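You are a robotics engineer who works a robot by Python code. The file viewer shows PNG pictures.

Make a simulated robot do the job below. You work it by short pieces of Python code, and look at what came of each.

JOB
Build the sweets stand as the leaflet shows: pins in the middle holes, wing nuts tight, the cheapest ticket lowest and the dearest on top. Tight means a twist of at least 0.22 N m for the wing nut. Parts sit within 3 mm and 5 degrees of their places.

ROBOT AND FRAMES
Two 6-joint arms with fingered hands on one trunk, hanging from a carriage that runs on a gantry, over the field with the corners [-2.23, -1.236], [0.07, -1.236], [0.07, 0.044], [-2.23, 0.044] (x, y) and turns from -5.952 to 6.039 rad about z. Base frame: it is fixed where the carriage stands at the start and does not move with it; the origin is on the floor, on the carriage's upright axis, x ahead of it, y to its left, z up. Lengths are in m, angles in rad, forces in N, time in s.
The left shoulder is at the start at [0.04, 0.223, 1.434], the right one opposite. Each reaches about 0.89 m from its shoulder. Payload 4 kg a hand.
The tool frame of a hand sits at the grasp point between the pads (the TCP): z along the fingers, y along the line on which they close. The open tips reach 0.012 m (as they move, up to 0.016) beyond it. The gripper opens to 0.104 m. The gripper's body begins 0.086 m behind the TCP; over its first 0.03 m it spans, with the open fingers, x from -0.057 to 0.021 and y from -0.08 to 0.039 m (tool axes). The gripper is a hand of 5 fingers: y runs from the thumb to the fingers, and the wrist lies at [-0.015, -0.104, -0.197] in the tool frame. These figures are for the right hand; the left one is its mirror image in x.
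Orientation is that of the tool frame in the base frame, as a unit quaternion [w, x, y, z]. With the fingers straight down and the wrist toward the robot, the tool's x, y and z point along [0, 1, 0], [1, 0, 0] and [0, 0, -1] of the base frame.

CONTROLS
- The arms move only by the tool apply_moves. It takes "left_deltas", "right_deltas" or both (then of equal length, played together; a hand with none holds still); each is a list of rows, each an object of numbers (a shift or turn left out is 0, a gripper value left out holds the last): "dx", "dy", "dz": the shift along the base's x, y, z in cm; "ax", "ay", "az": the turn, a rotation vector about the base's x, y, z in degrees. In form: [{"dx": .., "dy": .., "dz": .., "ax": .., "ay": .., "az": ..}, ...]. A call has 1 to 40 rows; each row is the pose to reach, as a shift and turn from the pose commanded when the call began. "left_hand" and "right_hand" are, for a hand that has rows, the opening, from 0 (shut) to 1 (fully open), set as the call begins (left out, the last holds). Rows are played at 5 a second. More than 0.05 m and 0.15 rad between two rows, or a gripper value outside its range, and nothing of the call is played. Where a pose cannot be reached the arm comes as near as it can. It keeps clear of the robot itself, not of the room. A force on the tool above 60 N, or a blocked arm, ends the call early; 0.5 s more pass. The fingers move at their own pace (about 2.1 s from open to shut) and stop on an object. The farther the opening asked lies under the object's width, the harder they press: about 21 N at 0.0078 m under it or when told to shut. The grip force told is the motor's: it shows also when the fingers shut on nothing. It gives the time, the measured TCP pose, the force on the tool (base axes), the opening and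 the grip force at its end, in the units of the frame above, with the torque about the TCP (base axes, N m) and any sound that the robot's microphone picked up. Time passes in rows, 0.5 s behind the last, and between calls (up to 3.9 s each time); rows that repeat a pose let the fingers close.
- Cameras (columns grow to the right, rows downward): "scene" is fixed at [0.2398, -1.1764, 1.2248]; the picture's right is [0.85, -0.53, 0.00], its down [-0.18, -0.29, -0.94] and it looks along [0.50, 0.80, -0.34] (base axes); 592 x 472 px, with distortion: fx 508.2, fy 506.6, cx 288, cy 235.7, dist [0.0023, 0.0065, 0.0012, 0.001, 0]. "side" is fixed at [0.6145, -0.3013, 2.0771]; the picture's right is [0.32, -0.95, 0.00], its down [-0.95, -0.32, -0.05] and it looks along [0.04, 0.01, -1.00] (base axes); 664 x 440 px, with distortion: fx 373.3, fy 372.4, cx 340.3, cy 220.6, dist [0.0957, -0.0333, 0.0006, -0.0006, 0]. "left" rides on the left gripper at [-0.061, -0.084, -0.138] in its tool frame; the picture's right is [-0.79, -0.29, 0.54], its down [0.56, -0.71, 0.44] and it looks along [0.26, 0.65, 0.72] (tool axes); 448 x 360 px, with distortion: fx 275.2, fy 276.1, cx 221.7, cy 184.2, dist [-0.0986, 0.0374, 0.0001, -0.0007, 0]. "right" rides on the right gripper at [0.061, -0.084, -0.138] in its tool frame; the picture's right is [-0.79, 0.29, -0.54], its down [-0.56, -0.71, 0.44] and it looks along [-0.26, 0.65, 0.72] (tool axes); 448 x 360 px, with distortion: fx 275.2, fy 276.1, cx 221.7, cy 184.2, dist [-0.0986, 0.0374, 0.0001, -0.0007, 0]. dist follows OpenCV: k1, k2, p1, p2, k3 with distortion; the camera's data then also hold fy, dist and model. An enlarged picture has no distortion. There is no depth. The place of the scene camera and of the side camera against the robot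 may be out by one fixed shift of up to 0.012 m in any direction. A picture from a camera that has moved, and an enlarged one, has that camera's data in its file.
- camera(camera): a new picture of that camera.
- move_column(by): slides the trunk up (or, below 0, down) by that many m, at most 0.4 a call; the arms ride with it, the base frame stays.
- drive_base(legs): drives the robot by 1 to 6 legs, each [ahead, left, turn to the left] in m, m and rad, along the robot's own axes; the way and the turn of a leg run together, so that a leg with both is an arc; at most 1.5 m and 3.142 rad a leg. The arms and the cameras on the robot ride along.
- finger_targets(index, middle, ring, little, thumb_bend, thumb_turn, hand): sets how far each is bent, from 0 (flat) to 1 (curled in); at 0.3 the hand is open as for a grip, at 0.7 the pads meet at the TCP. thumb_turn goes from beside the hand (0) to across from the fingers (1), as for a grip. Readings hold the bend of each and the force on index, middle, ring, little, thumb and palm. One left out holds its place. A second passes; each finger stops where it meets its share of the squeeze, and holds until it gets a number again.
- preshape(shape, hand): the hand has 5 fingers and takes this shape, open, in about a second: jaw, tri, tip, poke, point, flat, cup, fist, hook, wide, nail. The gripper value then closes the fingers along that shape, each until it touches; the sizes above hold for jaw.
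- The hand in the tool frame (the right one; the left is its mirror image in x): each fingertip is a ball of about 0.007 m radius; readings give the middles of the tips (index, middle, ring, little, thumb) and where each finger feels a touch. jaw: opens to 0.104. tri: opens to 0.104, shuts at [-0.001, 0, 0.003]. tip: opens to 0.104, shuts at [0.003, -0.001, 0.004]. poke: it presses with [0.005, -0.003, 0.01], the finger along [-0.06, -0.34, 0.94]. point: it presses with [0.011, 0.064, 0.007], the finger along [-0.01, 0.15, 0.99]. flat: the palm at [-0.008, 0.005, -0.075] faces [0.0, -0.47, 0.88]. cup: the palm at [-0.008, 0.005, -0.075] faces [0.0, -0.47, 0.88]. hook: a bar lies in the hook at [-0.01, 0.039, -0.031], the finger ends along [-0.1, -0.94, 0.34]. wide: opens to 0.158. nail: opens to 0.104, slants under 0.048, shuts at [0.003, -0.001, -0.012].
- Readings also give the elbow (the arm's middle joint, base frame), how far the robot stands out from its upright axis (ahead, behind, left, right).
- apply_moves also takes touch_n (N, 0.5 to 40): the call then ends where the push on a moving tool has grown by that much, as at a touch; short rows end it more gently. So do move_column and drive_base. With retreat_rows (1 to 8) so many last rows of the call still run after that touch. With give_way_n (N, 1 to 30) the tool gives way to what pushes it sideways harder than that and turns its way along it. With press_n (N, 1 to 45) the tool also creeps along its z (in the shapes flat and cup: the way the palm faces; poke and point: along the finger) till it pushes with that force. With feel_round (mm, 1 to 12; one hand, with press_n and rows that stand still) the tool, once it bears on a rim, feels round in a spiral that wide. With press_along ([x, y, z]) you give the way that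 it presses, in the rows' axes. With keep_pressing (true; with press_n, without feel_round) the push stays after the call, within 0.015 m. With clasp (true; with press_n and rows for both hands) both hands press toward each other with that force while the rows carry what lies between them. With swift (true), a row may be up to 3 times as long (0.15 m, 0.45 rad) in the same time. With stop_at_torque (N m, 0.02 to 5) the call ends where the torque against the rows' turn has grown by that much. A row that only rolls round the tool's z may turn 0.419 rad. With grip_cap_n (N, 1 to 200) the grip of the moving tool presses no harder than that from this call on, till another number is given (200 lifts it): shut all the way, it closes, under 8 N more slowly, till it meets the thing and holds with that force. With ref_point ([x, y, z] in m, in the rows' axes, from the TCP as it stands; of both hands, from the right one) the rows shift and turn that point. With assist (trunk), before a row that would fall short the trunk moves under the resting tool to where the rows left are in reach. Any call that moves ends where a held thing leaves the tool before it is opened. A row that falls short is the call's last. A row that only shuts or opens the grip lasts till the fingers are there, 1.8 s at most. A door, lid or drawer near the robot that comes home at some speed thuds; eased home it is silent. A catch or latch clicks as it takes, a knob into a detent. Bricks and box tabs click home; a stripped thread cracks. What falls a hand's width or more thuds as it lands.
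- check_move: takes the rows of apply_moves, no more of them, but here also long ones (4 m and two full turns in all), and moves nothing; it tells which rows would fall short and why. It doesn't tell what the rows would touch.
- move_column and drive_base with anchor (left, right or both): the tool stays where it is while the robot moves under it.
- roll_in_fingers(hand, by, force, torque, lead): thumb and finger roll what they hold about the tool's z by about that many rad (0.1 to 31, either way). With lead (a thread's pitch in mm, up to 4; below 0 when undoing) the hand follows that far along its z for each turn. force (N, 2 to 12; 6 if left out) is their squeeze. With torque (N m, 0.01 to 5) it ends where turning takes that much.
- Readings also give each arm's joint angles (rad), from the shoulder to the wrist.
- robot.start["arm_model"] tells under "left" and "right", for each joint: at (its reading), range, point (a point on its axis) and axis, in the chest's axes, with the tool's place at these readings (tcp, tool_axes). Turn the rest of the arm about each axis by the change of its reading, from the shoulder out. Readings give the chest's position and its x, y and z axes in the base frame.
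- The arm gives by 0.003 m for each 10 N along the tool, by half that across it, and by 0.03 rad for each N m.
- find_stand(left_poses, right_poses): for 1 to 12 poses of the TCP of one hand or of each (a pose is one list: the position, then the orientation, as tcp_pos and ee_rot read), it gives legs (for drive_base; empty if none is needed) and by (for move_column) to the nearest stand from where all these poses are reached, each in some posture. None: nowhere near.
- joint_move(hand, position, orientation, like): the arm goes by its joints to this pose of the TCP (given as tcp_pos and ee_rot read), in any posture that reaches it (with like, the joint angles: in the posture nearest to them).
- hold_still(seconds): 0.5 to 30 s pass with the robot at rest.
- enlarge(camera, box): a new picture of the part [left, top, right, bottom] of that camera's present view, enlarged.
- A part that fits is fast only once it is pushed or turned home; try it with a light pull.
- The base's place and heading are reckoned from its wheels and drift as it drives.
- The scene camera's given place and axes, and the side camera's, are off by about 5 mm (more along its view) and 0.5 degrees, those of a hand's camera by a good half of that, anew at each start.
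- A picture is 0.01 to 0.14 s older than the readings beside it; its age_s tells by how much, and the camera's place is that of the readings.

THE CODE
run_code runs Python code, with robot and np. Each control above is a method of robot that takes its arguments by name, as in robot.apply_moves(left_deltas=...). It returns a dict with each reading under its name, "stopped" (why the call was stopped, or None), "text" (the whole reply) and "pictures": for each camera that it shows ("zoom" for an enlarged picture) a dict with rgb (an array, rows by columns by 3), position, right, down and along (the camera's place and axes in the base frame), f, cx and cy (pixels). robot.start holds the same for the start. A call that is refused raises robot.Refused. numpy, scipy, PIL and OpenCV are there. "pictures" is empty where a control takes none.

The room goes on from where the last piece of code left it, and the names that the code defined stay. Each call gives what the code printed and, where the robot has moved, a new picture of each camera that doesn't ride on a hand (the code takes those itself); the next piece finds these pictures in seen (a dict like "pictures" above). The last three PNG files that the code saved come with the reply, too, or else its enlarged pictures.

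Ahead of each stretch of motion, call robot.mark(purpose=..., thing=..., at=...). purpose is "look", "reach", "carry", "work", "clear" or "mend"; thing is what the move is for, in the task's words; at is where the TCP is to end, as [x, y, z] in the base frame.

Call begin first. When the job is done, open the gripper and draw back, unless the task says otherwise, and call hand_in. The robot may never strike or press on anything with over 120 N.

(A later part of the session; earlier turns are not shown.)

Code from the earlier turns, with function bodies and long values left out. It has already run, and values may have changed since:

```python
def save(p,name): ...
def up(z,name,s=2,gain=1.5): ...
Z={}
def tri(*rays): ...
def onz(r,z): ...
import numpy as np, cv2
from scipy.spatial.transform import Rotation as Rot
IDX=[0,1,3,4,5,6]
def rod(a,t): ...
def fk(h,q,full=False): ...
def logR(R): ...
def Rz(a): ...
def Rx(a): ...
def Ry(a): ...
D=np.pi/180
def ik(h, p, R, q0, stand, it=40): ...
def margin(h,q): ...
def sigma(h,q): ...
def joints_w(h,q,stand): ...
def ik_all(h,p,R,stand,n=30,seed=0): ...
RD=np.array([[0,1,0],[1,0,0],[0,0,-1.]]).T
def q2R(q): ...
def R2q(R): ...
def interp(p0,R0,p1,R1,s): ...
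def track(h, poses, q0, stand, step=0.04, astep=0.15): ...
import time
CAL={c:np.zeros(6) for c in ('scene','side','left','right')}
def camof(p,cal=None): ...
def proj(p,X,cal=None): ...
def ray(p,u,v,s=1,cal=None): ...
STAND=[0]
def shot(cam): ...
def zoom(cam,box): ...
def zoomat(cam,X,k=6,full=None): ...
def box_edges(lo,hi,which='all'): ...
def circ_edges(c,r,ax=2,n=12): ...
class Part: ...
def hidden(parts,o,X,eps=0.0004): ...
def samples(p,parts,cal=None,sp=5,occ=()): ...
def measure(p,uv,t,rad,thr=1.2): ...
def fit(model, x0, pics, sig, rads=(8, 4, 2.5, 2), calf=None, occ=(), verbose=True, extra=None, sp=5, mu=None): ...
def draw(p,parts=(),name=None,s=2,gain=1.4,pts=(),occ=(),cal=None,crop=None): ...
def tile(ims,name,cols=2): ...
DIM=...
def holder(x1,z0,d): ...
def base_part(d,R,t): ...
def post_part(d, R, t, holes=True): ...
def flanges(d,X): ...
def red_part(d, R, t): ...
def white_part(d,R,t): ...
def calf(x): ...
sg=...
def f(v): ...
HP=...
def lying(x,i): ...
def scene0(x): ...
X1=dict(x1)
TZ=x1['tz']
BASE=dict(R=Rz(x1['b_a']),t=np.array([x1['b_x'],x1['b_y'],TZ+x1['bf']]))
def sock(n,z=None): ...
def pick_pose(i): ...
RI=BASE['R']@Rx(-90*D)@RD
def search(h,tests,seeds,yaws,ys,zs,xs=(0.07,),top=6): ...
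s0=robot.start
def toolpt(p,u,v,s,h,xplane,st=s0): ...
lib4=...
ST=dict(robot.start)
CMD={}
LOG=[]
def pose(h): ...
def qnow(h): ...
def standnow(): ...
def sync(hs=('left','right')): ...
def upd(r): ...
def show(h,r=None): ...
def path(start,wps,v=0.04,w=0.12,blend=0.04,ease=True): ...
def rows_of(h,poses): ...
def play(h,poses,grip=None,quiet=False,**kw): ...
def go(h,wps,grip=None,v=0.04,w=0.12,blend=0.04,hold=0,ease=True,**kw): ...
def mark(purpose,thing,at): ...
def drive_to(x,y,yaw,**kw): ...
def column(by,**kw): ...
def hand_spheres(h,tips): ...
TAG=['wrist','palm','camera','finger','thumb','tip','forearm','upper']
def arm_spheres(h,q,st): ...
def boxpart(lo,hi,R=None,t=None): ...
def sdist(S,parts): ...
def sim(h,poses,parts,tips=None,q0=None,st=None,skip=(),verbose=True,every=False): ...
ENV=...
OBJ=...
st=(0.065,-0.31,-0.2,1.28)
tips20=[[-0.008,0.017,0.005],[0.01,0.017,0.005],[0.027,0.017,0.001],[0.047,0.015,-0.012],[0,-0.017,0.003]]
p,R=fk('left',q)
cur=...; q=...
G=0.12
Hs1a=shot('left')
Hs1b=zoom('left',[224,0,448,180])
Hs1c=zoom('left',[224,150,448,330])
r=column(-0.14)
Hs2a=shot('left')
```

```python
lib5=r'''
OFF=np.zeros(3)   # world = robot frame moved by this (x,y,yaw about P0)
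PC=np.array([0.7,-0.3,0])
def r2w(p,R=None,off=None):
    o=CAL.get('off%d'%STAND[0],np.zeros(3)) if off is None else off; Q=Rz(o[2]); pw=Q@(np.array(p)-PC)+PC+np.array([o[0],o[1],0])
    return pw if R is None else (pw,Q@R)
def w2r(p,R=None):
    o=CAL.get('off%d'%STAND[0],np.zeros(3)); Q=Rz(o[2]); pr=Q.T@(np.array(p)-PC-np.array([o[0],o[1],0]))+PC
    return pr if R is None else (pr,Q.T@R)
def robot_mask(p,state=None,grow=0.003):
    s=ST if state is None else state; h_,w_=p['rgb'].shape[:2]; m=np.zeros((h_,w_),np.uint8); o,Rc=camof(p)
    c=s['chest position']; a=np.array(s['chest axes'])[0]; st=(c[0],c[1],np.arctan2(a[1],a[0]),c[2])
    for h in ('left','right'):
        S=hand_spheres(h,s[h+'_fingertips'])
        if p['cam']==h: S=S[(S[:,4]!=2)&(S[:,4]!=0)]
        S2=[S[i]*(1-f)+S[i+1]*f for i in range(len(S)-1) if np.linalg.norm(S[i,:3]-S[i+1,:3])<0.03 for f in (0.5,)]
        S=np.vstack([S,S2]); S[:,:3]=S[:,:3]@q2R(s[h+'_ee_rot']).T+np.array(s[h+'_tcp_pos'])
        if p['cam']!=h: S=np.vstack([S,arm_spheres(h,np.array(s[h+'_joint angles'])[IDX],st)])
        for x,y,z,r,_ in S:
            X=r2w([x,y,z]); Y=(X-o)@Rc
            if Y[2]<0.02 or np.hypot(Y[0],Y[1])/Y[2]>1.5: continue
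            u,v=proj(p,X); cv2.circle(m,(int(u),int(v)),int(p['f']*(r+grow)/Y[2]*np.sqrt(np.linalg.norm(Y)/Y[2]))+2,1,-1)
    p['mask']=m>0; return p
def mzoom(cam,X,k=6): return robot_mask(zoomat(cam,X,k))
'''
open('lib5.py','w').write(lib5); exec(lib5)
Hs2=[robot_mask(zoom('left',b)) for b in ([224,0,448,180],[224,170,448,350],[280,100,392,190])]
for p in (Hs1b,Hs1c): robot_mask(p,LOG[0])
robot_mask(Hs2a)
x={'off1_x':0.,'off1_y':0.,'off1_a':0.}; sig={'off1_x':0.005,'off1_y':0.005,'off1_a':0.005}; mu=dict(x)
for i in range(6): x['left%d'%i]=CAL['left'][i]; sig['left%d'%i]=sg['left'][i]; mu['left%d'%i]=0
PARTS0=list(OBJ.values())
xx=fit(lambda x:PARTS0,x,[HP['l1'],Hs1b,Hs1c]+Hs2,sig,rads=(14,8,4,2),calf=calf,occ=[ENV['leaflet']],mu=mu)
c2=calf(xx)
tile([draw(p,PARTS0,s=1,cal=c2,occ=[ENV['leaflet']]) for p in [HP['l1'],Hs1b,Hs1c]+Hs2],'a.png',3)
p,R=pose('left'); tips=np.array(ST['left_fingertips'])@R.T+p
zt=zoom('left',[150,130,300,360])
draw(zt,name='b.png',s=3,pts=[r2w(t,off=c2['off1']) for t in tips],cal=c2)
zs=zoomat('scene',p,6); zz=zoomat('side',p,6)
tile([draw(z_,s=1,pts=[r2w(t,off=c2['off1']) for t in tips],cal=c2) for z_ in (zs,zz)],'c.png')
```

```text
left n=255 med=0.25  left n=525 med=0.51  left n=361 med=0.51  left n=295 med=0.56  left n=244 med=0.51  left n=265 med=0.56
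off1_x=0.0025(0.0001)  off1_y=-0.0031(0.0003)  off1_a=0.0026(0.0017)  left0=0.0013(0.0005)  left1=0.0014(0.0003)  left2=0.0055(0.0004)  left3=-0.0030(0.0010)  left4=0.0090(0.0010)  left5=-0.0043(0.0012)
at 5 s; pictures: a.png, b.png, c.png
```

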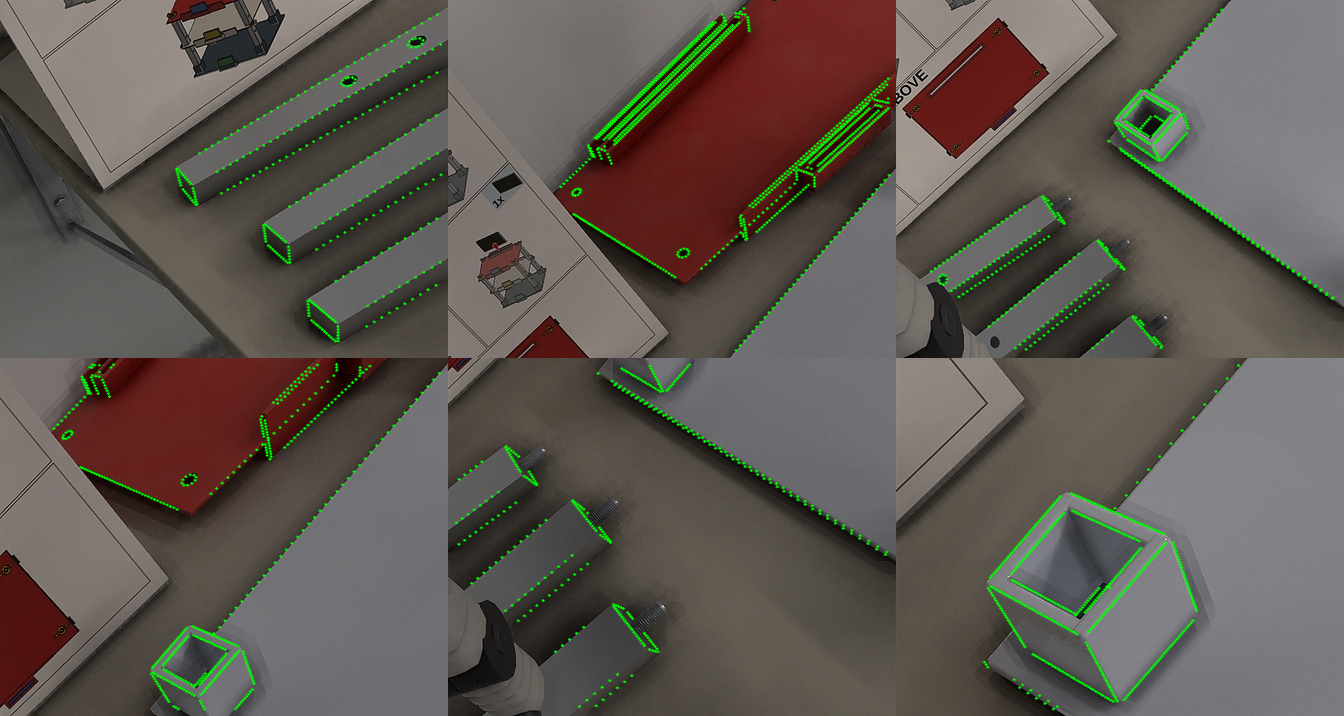

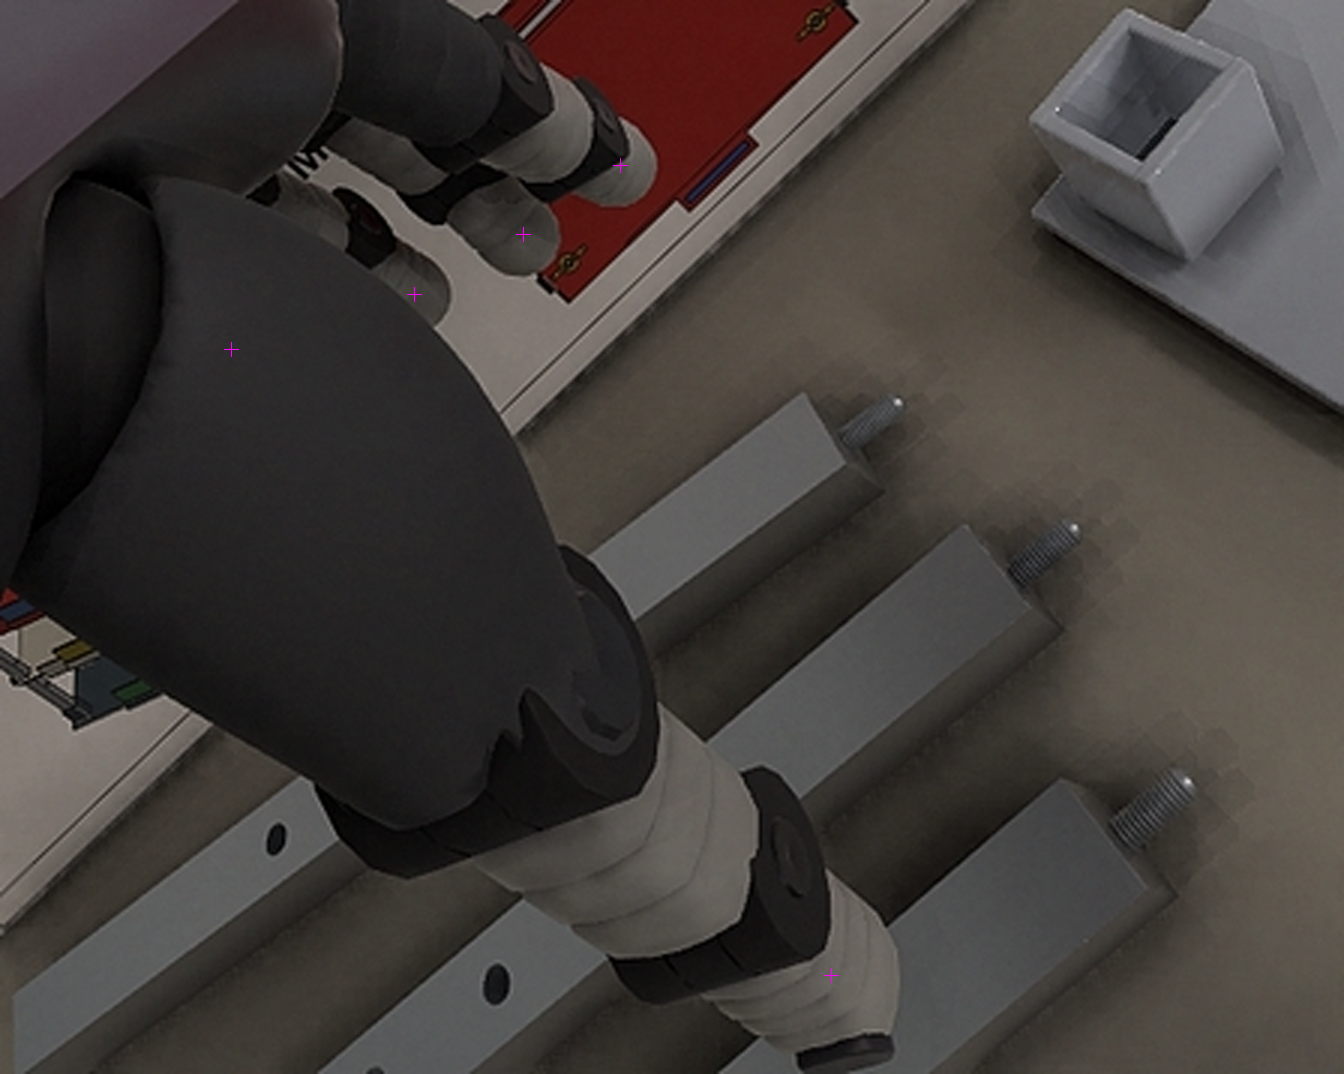

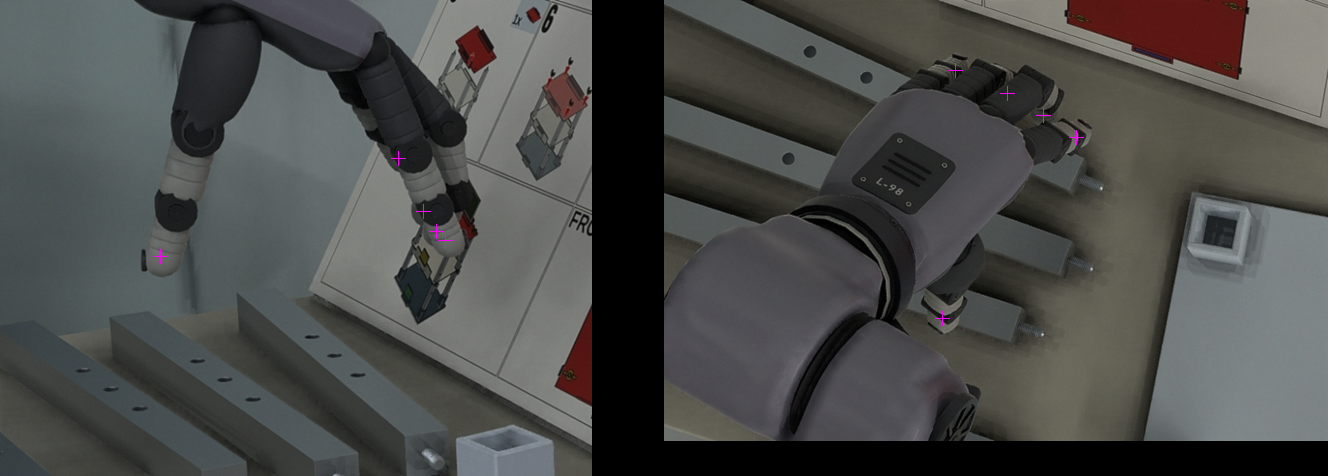

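```python
CAL['left']=c2['left']; CAL['off1']=np.array([0.0033,-0.0031,0.0026])
UP=np.array([0,0,1.])
pp,Rp=w2r(*pick_pose(0))
ps=path(CMD['left'],[(pp+0.06*UP,Rp),(pp+0.022*UP,Rp)])
sim('left',ps,{**ENV,**OBJ})
print(robot.check_move(left_deltas=rows_of('left',ps))['text'])
mark('reach','post',pp)
r=play('left',ps,grip=0.33)
print(r['left_fingertips'],r['left_bend'])
def tipview(h,name='c.png',k=6,parts=()):
    p,R=pose(h); tips=np.array(ST[h+'_fingertips'])@R.T+p
    zz=[mzoom(c,r2w(p),k) for c in ('scene','side')]
    tile([draw(z_,parts,s=1,pts=[r2w(t) for t in tips]) for z_ in zz],name); return zz
tipview('left')
draw(robot_mask(shot('left')),PARTS0,'a.png',s=2)
```

```text
{'n': 7, 'err': np.float64(0.0), 'margin': np.float64(0.68), 'sigma': np.float64(0.081), 'dq': np.float64(0.14), 'clear': (6, 0.0079, 'post1', 'tip'), 'q': array([-0.15,  0.76,  1.76,  0.52, -0.95,  0.4 ])}
every row is in reach
left fingertips at the last pose, as now bent (base frame): [[0.67, 0.083, 0.833], [0.672, 0.104, 0.832], [0.672, 0.125, 0.836], [0.669, 0.149, 0.854], [0.554, 0.097, 0.834]]
t=6.5 left p [0.6125 0.0926 0.8366] err mm [-0.5 -2.5 -0.5] deg [-0.24  0.25 -0.11] F [-0.1, -0.9, -0.4] T [0.02, -0.02, 0.0] w 0.0348 g 0.1 ff [0.1, 0.0, 0.1, 0.1, 0.0, 0.0] q [-0.14  0.76  1.76  0.52 -0.96  0.39] chest z 1.2947 stopped None
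    {"left joints allow a turn about the tool's z of": [2.793, -2.269]}
[[-0.0076, 0.0218, 0.003], [0.0097, 0.024, 0.0025], [0.0283, 0.0251, -0.0006], [0.0482, 0.0249, -0.012], [-0.0004, -0.0228, 0.0032]] [0.59, 0.57, 0.57, 0.57, 0.58, 1.0]
at 6 s; pictures: scene, side, c.png, a.png
```

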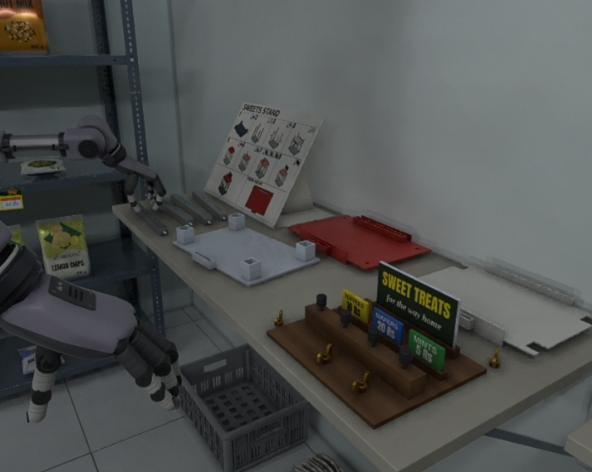

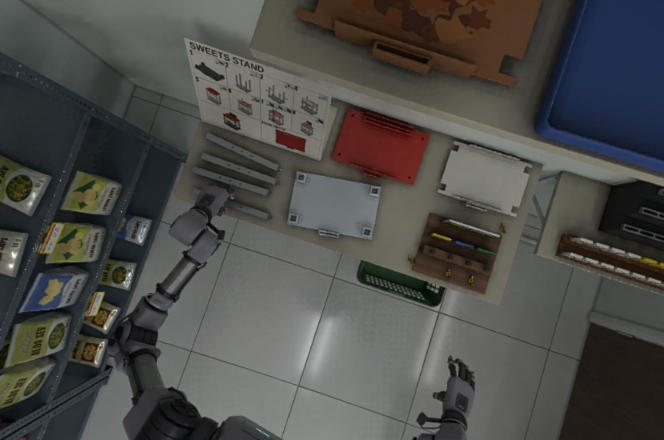

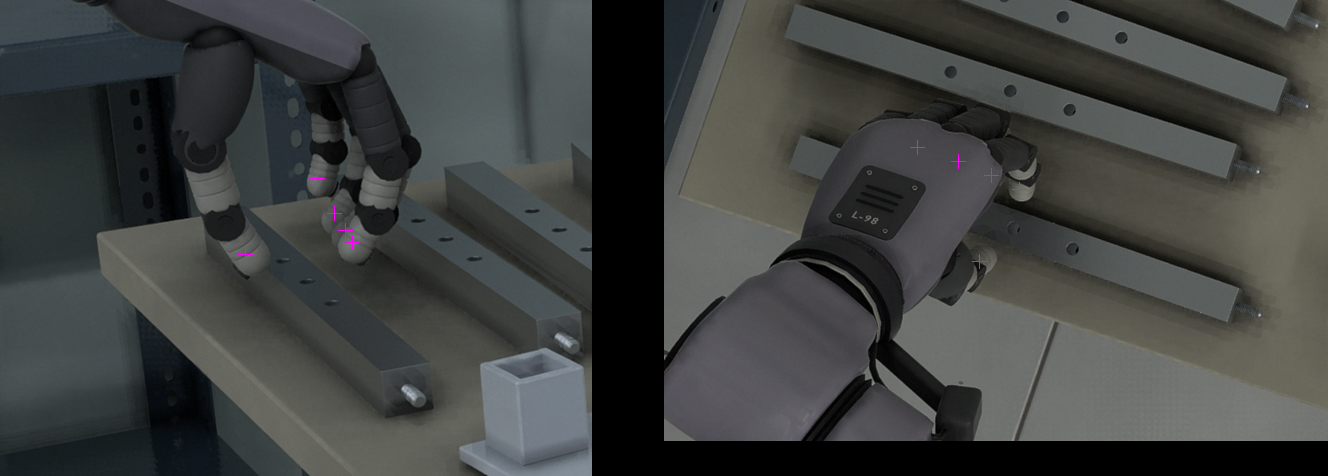

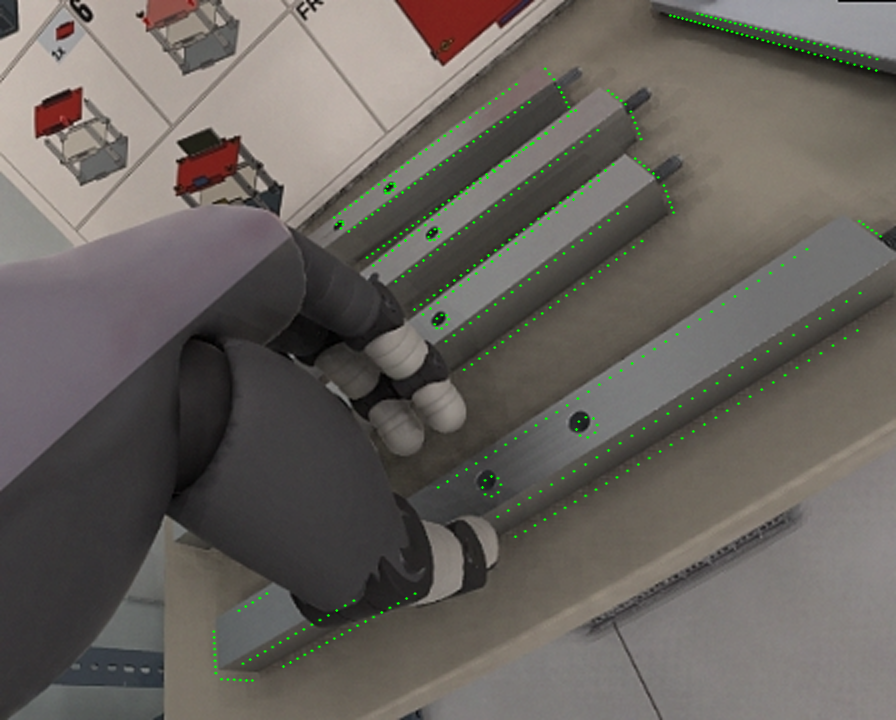

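```python
pcam=shot('left'); print(pcam['position'], pose('left')[0]+pose('left')[1]@np.array([-0.061,-0.084,-0.138]))
def pick_pose(i):
    R,t=lying(X1,i); p=t+R[:,2]*G; p[2]=TZ+0.0140
    return p,Rz(X1['p%d_a'%i])@RD
pp,Rp=w2r(*pick_pose(0))
r=go('left',[(pp,Rp)],v=0.015)
r=play('left',[(pp,Rp)],grip=0.0)
print(r['text'])
tipview('left')
draw(robot_mask(shot('left')),PARTS0,'a.png',s=2)
```

```text
[0.5295 0.0345 0.9734] [0.5278 0.034  0.9752]
t=7.7 left p [0.6128 0.095  0.8122] err mm [-0.2 -0.1 -0.9] deg [-0.32  0.17 -0.11] F [0.0, -1.1, 2.4] T [-0.03, -0.02, 0.0] w 0.0333 g 0.1 ff [1.7, 0.0, 0.1, 0.0, 0.7, 0.0] q [-0.13  0.7   1.7   0.5  -0.92  0.34] chest z 1.2947 stopped None
    {'left_touch': [[-0.0121, 0.025, 0.0122], None, None, None, [-0.0037, -0.0282, 0.0121]], "left joints allow a turn about the tool's z of": [2.094, -3.142]}
t=8.4 left p [0.6132 0.0949 0.8125] err mm [ 0.2 -0.2 -0.6] deg [-0.32  0.   -0.03] F [1.2, -0.8, 3.4] T [-0.05, -0.06, 0.07] w 0.0199 g 0.0 ff [3.4, 0.1, 0.0, 0.0, 0.3, 0.0] q [-0.13  0.7   1.7   0.5  -0.92  0.34] chest z 1.2947 stopped None
    {'left_mean force': [0.32, -0.25, 2.44], 'left_touch': [[-0.0099, 0.0163, 0.0119], None, None, None, None], 'right_mean force': [-0.17, -0.28, -0.04], "left joints allow a turn about the tool's z of": [2.094, -3.142]}
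t: 8.4
left_tcp_pos: [0.6132, 0.0949, 0.8125]
left_ee_rot: [0.002, 0.714, 0.7, -0.002]
left_force: [1.2, -0.8, 3.4]
left_mean force: [0.32, -0.25, 2.44]
left_wrist_torque: [-0.05, -0.06, 0.07]
left_width: 0.0199
left_grip_force: 0.0
left_shape: jaw
left_bend: [0.62, 0.62, 0.63, 0.63, 0.62, 1.0]
left_finger forces: [3.4, 0.1, 0.0, 0.0, 0.3, 0.0]
left_fingertips: [[-0.0072, 0.0154, 0.0052], [0.0092, 0.0181, 0.0038], [0.0269, 0.0171, 0.0001], [0.0462, 0.0167, -0.0119], [-0.0001, -0.0182, 0.0031]]
left_touch: [[-0.0099, 0.0163, 0.0119], -, -, -, -]
left_joint angles: [-0.131, 0.705, 0.0, 1.696, 0.501, -0.918, 0.34]
left_elbow: [0.19, 0.1224, 1.0318]
right_tcp_pos: [0.3165, -0.7261, 0.9073]
right_ee_rot: [-0.001, 0.777, 0.63, -0.001]
right_force: [0.7, -0.5, -0.1]
right_mean force: [-0.17, -0.28, -0.04]
right_wrist_torque: [0.06, 0.01, 0.04]
right_width: 0.104
right_grip_force: 0.1
right_shape: jaw
right_bend: [0.3, 0.3, 0.3, 0.3, 0.3, 0.98]
right_finger forces: [0.0, 0.1, 0.0, 0.0, 0.1, 0.0]
right_fingertips: [[0.0113, 0.058, 0.0031], [-0.0094, 0.0594, 0.0035], [-0.0311, 0.0589, -0.0001], [-0.0548, 0.0551, -0.0186], [0.0005, -0.0586, 0.0028]]
right_joint angles: [-0.674, 0.969, 0.0, 2.424, 0.244, -1.011, 0.822]
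right_elbow: [-0.1003, -0.787, 1.1253]
left joints allow a turn about the tool's z of: [2.094, -3.142]
trunk travel left (down, up): [-0.467, 0.333]
robot x, y, heading: [0.0597, -0.3028, -0.207]
stands out: [0.511, 0.136, 0.571, 0.588]
chest position: [0.0624, -0.3064, 1.2947]
chest axes: [[0.9784, -0.2069, 0.0003], [0.2069, 0.9784, 0.0002], [-0.0003, -0.0001, 1.0]]
at 8 s; pictures: scene, side, c.png, a.png
```

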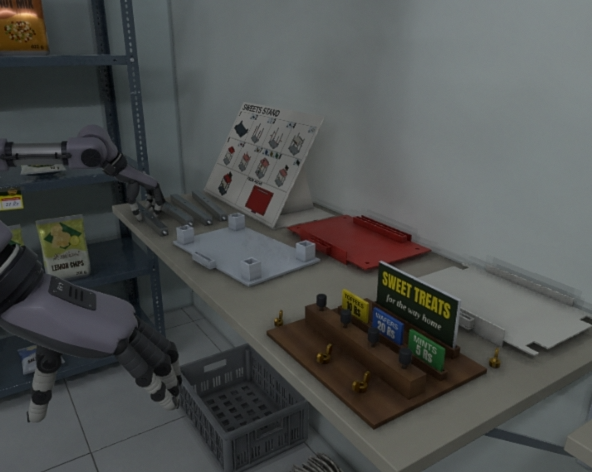

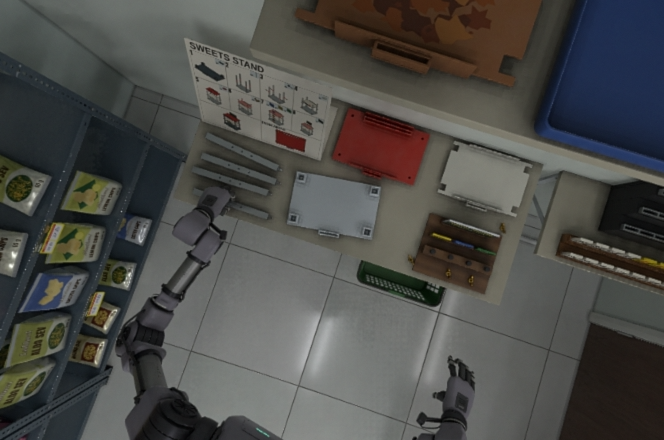

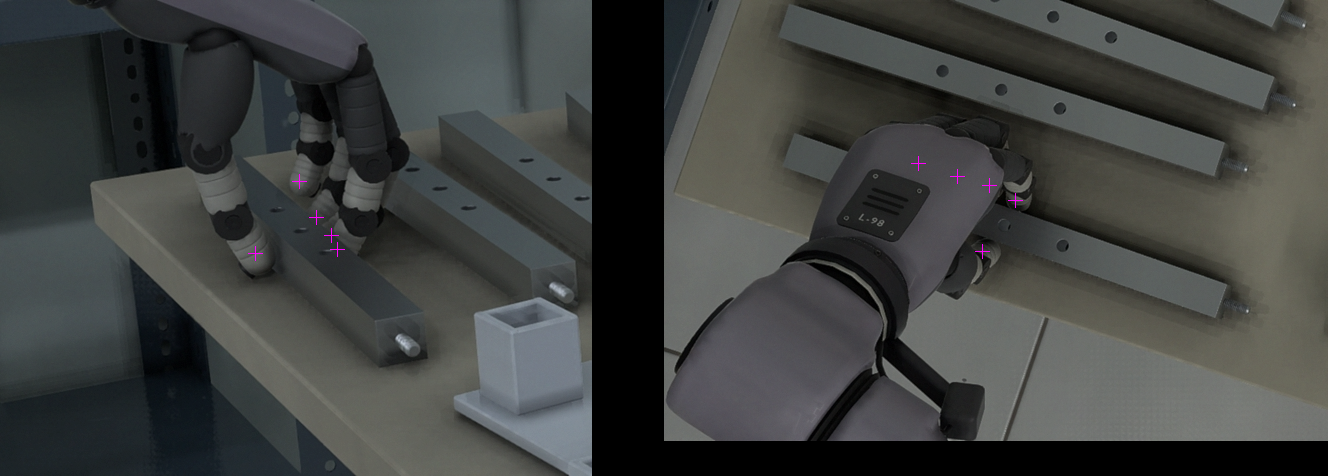

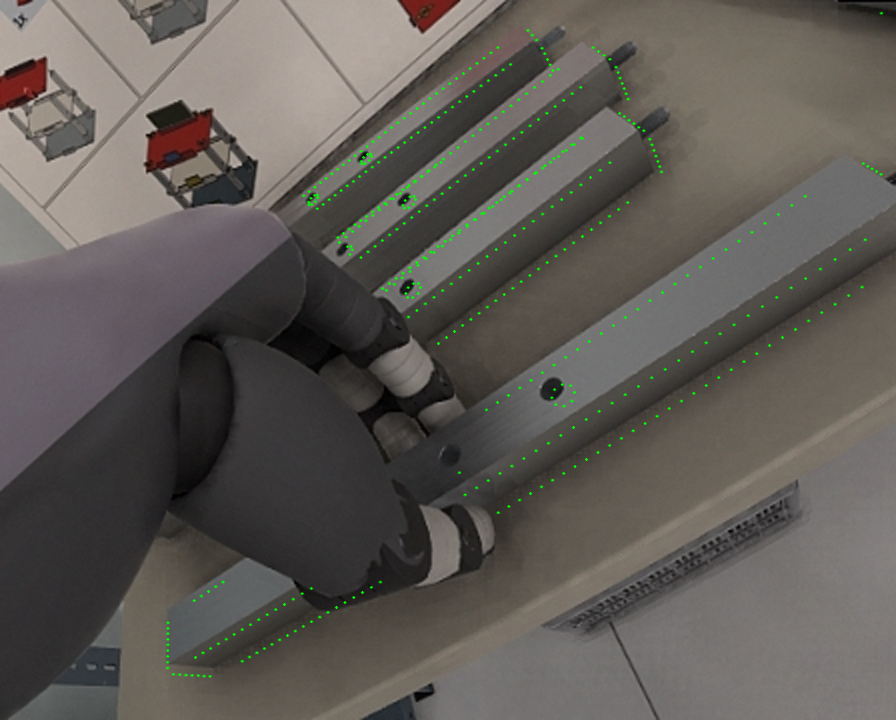

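```python
pg=pp+0.002*UP
r=play('left',[(pg,Rp)]*4,grip=0.0)
print(r['left_fingertips'])
```

```text
t=9.6 left p [0.6123 0.094  0.8139] err mm [-0.7 -1.1 -1.2] deg [-0.16  0.16 -0.2 ] F [-0.1, 0.2, -0.8] T [0.08, -0.02, -0.03] w 0.0101 g 20.8 ff [12.7, 5.2, 2.9, 1.8, 21.3, 0.1] q [-0.13  0.71  1.7   0.5  -0.92  0.34] chest z 1.2946 stopped None
    {'left_mean force': [-0.08, -0.22, -0.52], 'left_touch': [[-0.0069, 0.0091, 0.0046], [0.0091, 0.0092, 0.0042], [0.0264, 0.0076, 0.0003], [0.0447, 0.0066, -0.006], [-0.0003, -0.0114, 0.0027]], 'right_mean force': [-0.29, -0.2, -0.21], "left joints allow a turn about the tool's z of": [2.094, -3.142]}
[[-0.0074, 0.0124, 0.0051], [0.0101, 0.0135, 0.0041], [0.0269, 0.0134, -0.0004], [0.0453, 0.008, -0.0118], [0.0005, -0.0158, 0.0029]]
at 10 s; pictures: scene, side
```

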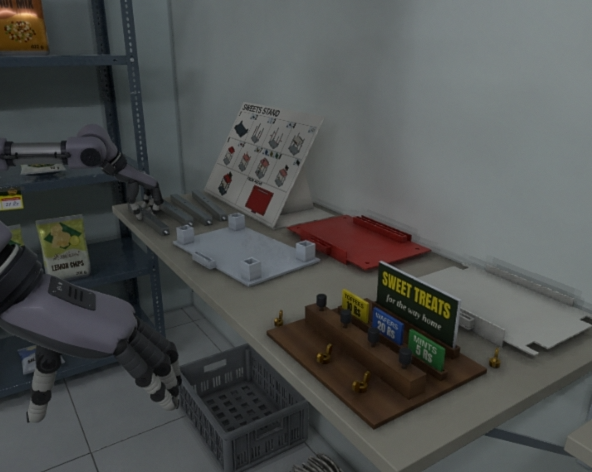

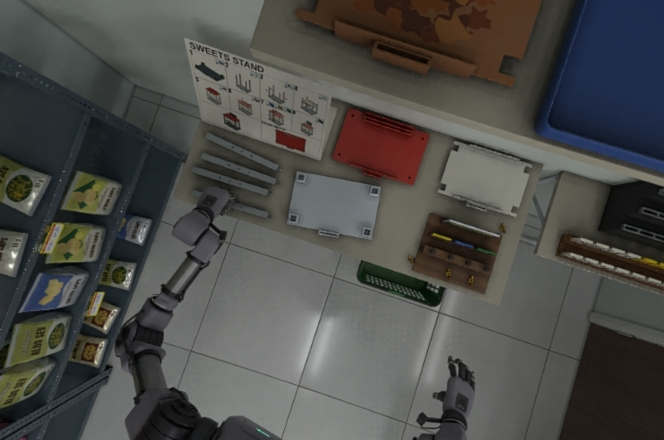

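```python
TAG.append('held')
def held_spheres(part,sp=0.008):
    S=[]
    for a,b in part.E:
        n=max(1,int(np.linalg.norm(b-a)/sp))
        for s in np.linspace(0,1,n+1): S.append((*(a*(1-s)+b*s),0,8))
    return np.array(S)
def sim_held(poses,part,parts,start=0):
    S0=held_spheres(part); C=[]
    for p,R in poses[start:]:
        pw,Rw=r2w(p,R); S=S0.copy(); S[:,:3]=S0[:,:3]@Rw.T+pw; C.append(sdist(S,parts))
    k=int(np.argmin([c[0] for c in C])); print('held clear',k+start,C[k],[c[0] for c in C]); return C[k][0]
def inhand(h,Rw,tw):
    p,R=r2w(*CMD[h]); return R.T@Rw,R.T@(tw-p)
def hand_for(rel,Rw,tw):
    R=Rw@rel[0].T; return w2r(tw-R@rel[1],R)
REL=inhand('left',*lying(X1,0)); print(REL)
SH=DIM['sh']
def post_target(n,dz): return BASE['R'],sock(n)+dz*UP
del OBJ['post0']
tp,tR=hand_for(REL,*post_target('BR',SH+0.012))
p0,R0=CMD['left']
mid=interp(p0,R0,tp,tR,0.85); mid=(np.array([mid[0][0],mid[0][1],tp[2]+0.025]),tR)
ps=path(CMD['left'],[(p0+0.07*UP,R0),mid,(tp,tR)],blend=0.05)
sim('left',ps[1:],{**ENV,**OBJ}); sim_held(ps,post_part(DIM,*REL,holes=False),{**ENV,**OBJ})
print(robot.check_move(left_deltas=rows_of('left',ps))['text'])
```

```text
(array([[ 0.,  0., -1.],
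       [ 1., -0.,  0.],
       [ 0., -1., -0.]]), array([0.12  , 0.    , 0.0059]))
{'n': 17, 'err': np.float64(0.0001), 'margin': np.float64(0.46), 'sigma': np.float64(0.042), 'dq': np.float64(0.14), 'clear': (0, 0.0485, 'table', 'tip'), 'q': array([ 0.58,  0.06,  1.07,  1.5 , -0.62,  0.14])}
held clear 17 (0.012, 'base', 'held') [0.0143, 0.0437, 0.0594, 0.0497, 0.04, 0.0326, 0.029, 0.0267, 0.0281, 0.042, 0.0278, 0.0278, 0.0504, 0.0575, 0.0638, 0.0319, 0.0169, 0.012]
every row is in reach
left fingertips at the last pose, as now bent (base frame): [[0.815, -0.356, 0.979], [0.815, -0.355, 0.962], [0.815, -0.351, 0.945], [0.808, -0.34, 0.927], [0.786, -0.358, 0.972]]
at 10 s; pictures: scene, side
```

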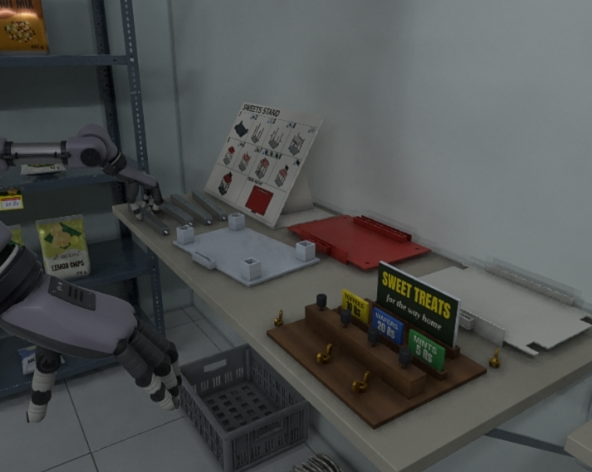

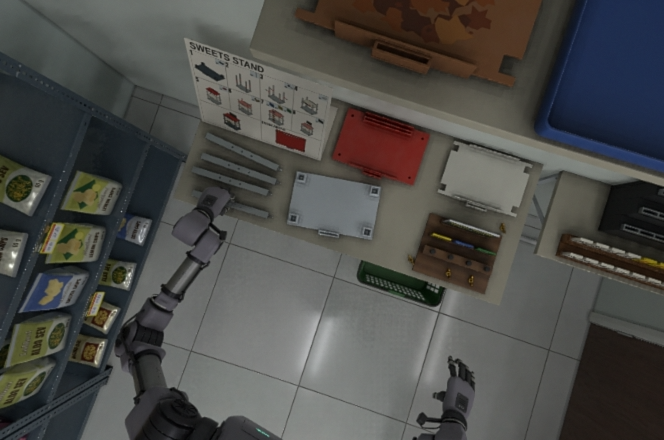

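```python
ps=path(CMD['left'],[(p0+0.08*UP,R0),mid,(tp,tR)],blend=0.05,v=0.035,w=0.11)
mark('carry','post',tp-(SH+0.012)*UP)
r=play('left',ps)
print(r['left_fingertips'])
def posed(x,R,t,pre=''):
    return Rot.from_rotvec([x[pre+'rx'],x[pre+'ry'],x[pre+'rz']]).as_matrix()@R, t+np.array([x[pre+'tx'],x[pre+'ty'],x[pre+'tz']])
def held_now(h,rel):
    p,R=r2w(*pose(h)); return R@rel[0],p+R@rel[1]
Rw,tw=held_now('left',REL)
pics=[mzoom('scene',tw+0.03*UP),mzoom('scene',tw+0.2*UP),mzoom('side',tw+0.1*UP),robot_mask(shot('left'))]
tile([draw(p,[post_part(DIM,Rw,tw),OBJ['base']],s=1) for p in pics],'a.png')
```

```text
t=14.8 left p [ 0.8017 -0.3514  0.9703] err mm [-0.5  1.4 -2.3] deg [ 0.02 -0.23  0.05] F [0.3, 0.2, -1.5] T [0.0, 0.02, 0.01] w 0.0093 g 21.1 ff [13.3, 5.0, 2.6, 0.2, 20.9, 0.0] q [ 0.59  0.06  1.06  1.52 -0.62  0.12] chest z 1.2946 stopped None
    {'left_touch': [[-0.0069, 0.0086, 0.0047], [0.0093, 0.008, 0.004], [0.0267, 0.0069, -0.0001], [0.0455, 0.0056, -0.0067], [0.0002, -0.0111, 0.0031]], "left joints allow a turn about the tool's z of": [0.0, -1.571]}
[[-0.0074, 0.0124, 0.0051], [0.0101, 0.0135, 0.0041], [0.0266, 0.0122, 0.0002], [0.0453, 0.008, -0.0118], [-0.0004, -0.0153, 0.003]]
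at 15 s; pictures: scene, side, a.png
```

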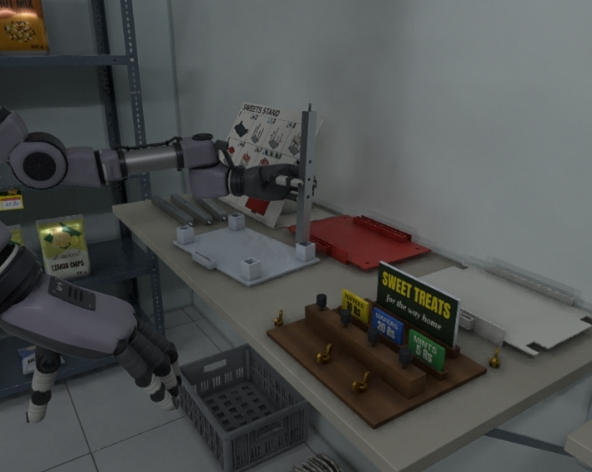

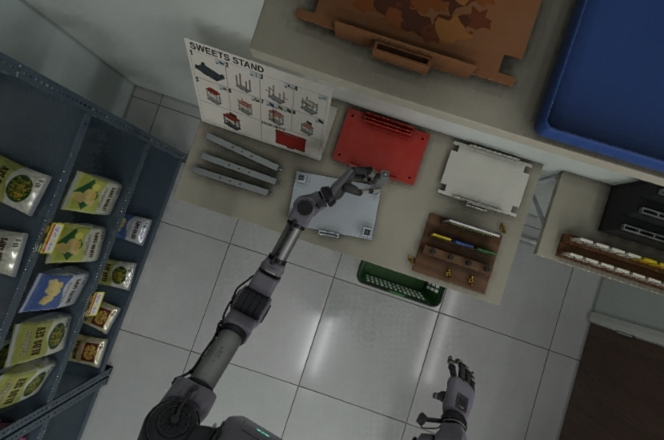

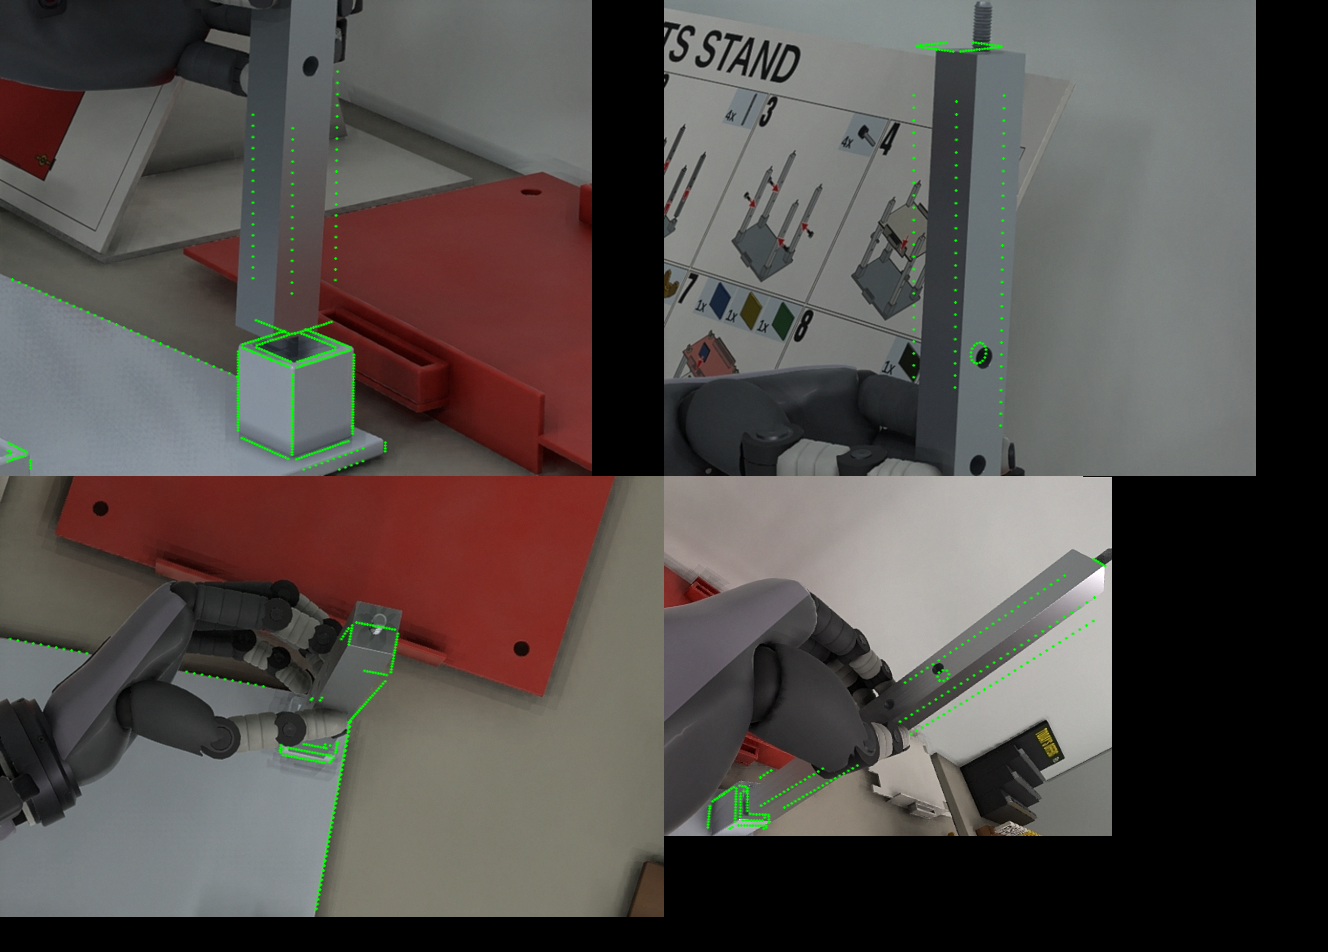

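```python
lib6=r'''
def posed(x,R,t,pre='',c=None):
    Q=Rot.from_rotvec([x[pre+'rx'],x[pre+'ry'],x[pre+'rz']]).as_matrix(); c=t if c is None else c
    return Q@R, c+Q@(t-c)+np.array([x[pre+'tx'],x[pre+'ty'],x[pre+'tz']])
PN=['tx','ty','tz','rx','ry','rz']
def grads(p,s):
    key='g%g'%s
    if key not in p:
        im=p['rgb'].astype(np.float32); g=cv2.GaussianBlur(im,(0,0),1.0)
        gx=cv2.Sobel(g,cv2.CV_32F,1,0)/8; gy=cv2.Sobel(g,cv2.CV_32F,0,1)/8
        J=np.stack([(gx*gx).mean(2),(gx*gy).mean(2),(gy*gy).mean(2)],-1); m=J[...,0]+J[...,2]
        J=J/(m+4.0)[...,None]
        if p.get('mask') is not None: J[p['mask']]=0
        p[key]=cv2.GaussianBlur(J,(0,0),s)*max(1,s/1.5)
    return p[key]
def coarse(mk,R,t,pics,st,sr,c=None,occ=(),seed=0,scales=(8,8,8,5,5,5,3,3,3,2,2,1.5,1.5),N=400):
    c=t if c is None else c; rs=np.random.RandomState(seed); m=np.zeros(6); sd=np.r_[np.ones(3)*st,np.ones(3)*sr]; C=np.diag(sd**2)
    for s in scales:
        P=mk(*posed(dict(zip(PN,m)),R,t,c=c)); Rm,tm=P.R,P.t; data=[]
        for p in pics:
            ii,ss,uv,tt=samples(p,[P],None,8,occ)
            if len(ii)==0: continue
            X=P.E[ii,0]+(P.E[ii,1]-P.E[ii,0])*ss[:,None]; data.append((p,(X-tm)@Rm,np.stack([-tt[:,1],tt[:,0]],1)))
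        V=rs.multivariate_normal(m,C,N); V[0]=m; sc=-0.25*((V/sd)**2).sum(1)
        Q=Rot.from_rotvec(V[:,3:]).as_matrix(); Rs=Q@R; ts=c+Q@(t-c)+V[:,:3]
        for p,Xl,n in data:
            uv=proj(p,np.einsum('nij,mj->nmi',Rs,Xl)+ts[:,None,:]); J=grads(p,s); h,w=J.shape[:2]
            j=J[np.clip(np.round(uv[...,1]).astype(int),0,h-1),np.clip(np.round(uv[...,0]).astype(int),0,w-1)]
            a=j[...,0]*n[:,0]**2+2*j[...,1]*n[:,0]*n[:,1]+j[...,2]*n[:,1]**2
            sc+=(a-0.5*(j[...,0]+j[...,2]-a)).sum(1)
        el=V[np.argsort(-sc)[:N//12]]; m=el.mean(0); C=1.3*np.cov(el.T)+np.diag((sd*0.02)**2)
    return posed(dict(zip(PN,m)),R,t,c=c)
def fitpose(mk,R,t,pics,st=0.003,sr=0.03,c=None,occ=(),rads=(4,2.5,1.5),verbose=True,sp=5):
    x={k:0. for k in PN}; sig=dict(zip(PN,np.r_[np.ones(3)*st,np.ones(3)*sr]))
    x=fit(lambda x:[mk(*posed(x,R,t,c=c))],x,pics,sig,rads=rads,occ=occ,verbose=verbose,sp=sp)
    return posed(x,R,t,c=c)
def held_now(h,rel):
    p,R=r2w(*pose(h)); return R@rel[0],p+R@rel[1]
'''
open('lib6.py','w').write(lib6); exec(lib6)
mkpost=lambda R,t:post_part(DIM,R,t)
t0=time.time()
Rc,tc=coarse(mkpost,Rw,tw,pics[:3],0.002,0.04,c=tw+G*UP,occ=[OBJ['base']])
Rf,tf=fitpose(mkpost,Rc,tc,pics[:3],occ=[OBJ['base']])
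print(time.time()-t0, logR(Rf@BASE['R'].T)/D, tf-sock('BR')-SH*UP)
tile([draw(p,[post_part(DIM,Rf,tf),OBJ['base']],s=1) for p in pics],'a.png')
```

```text
scene n=67 med=0.15  scene n=108 med=0.21  side n=67 med=0.26
tx=0.0005(0.0002)  ty=0.0007(0.0003)  tz=-0.0001(0.0001)  rx=0.0034(0.0014)  ry=-0.0024(0.0010)  rz=0.0015(0.0072)
2.2113890647888184 [-0.3703  3.4414 -2.1176] [-0.0075  0.0011  0.008 ]
at 15 s; pictures: a.png
```

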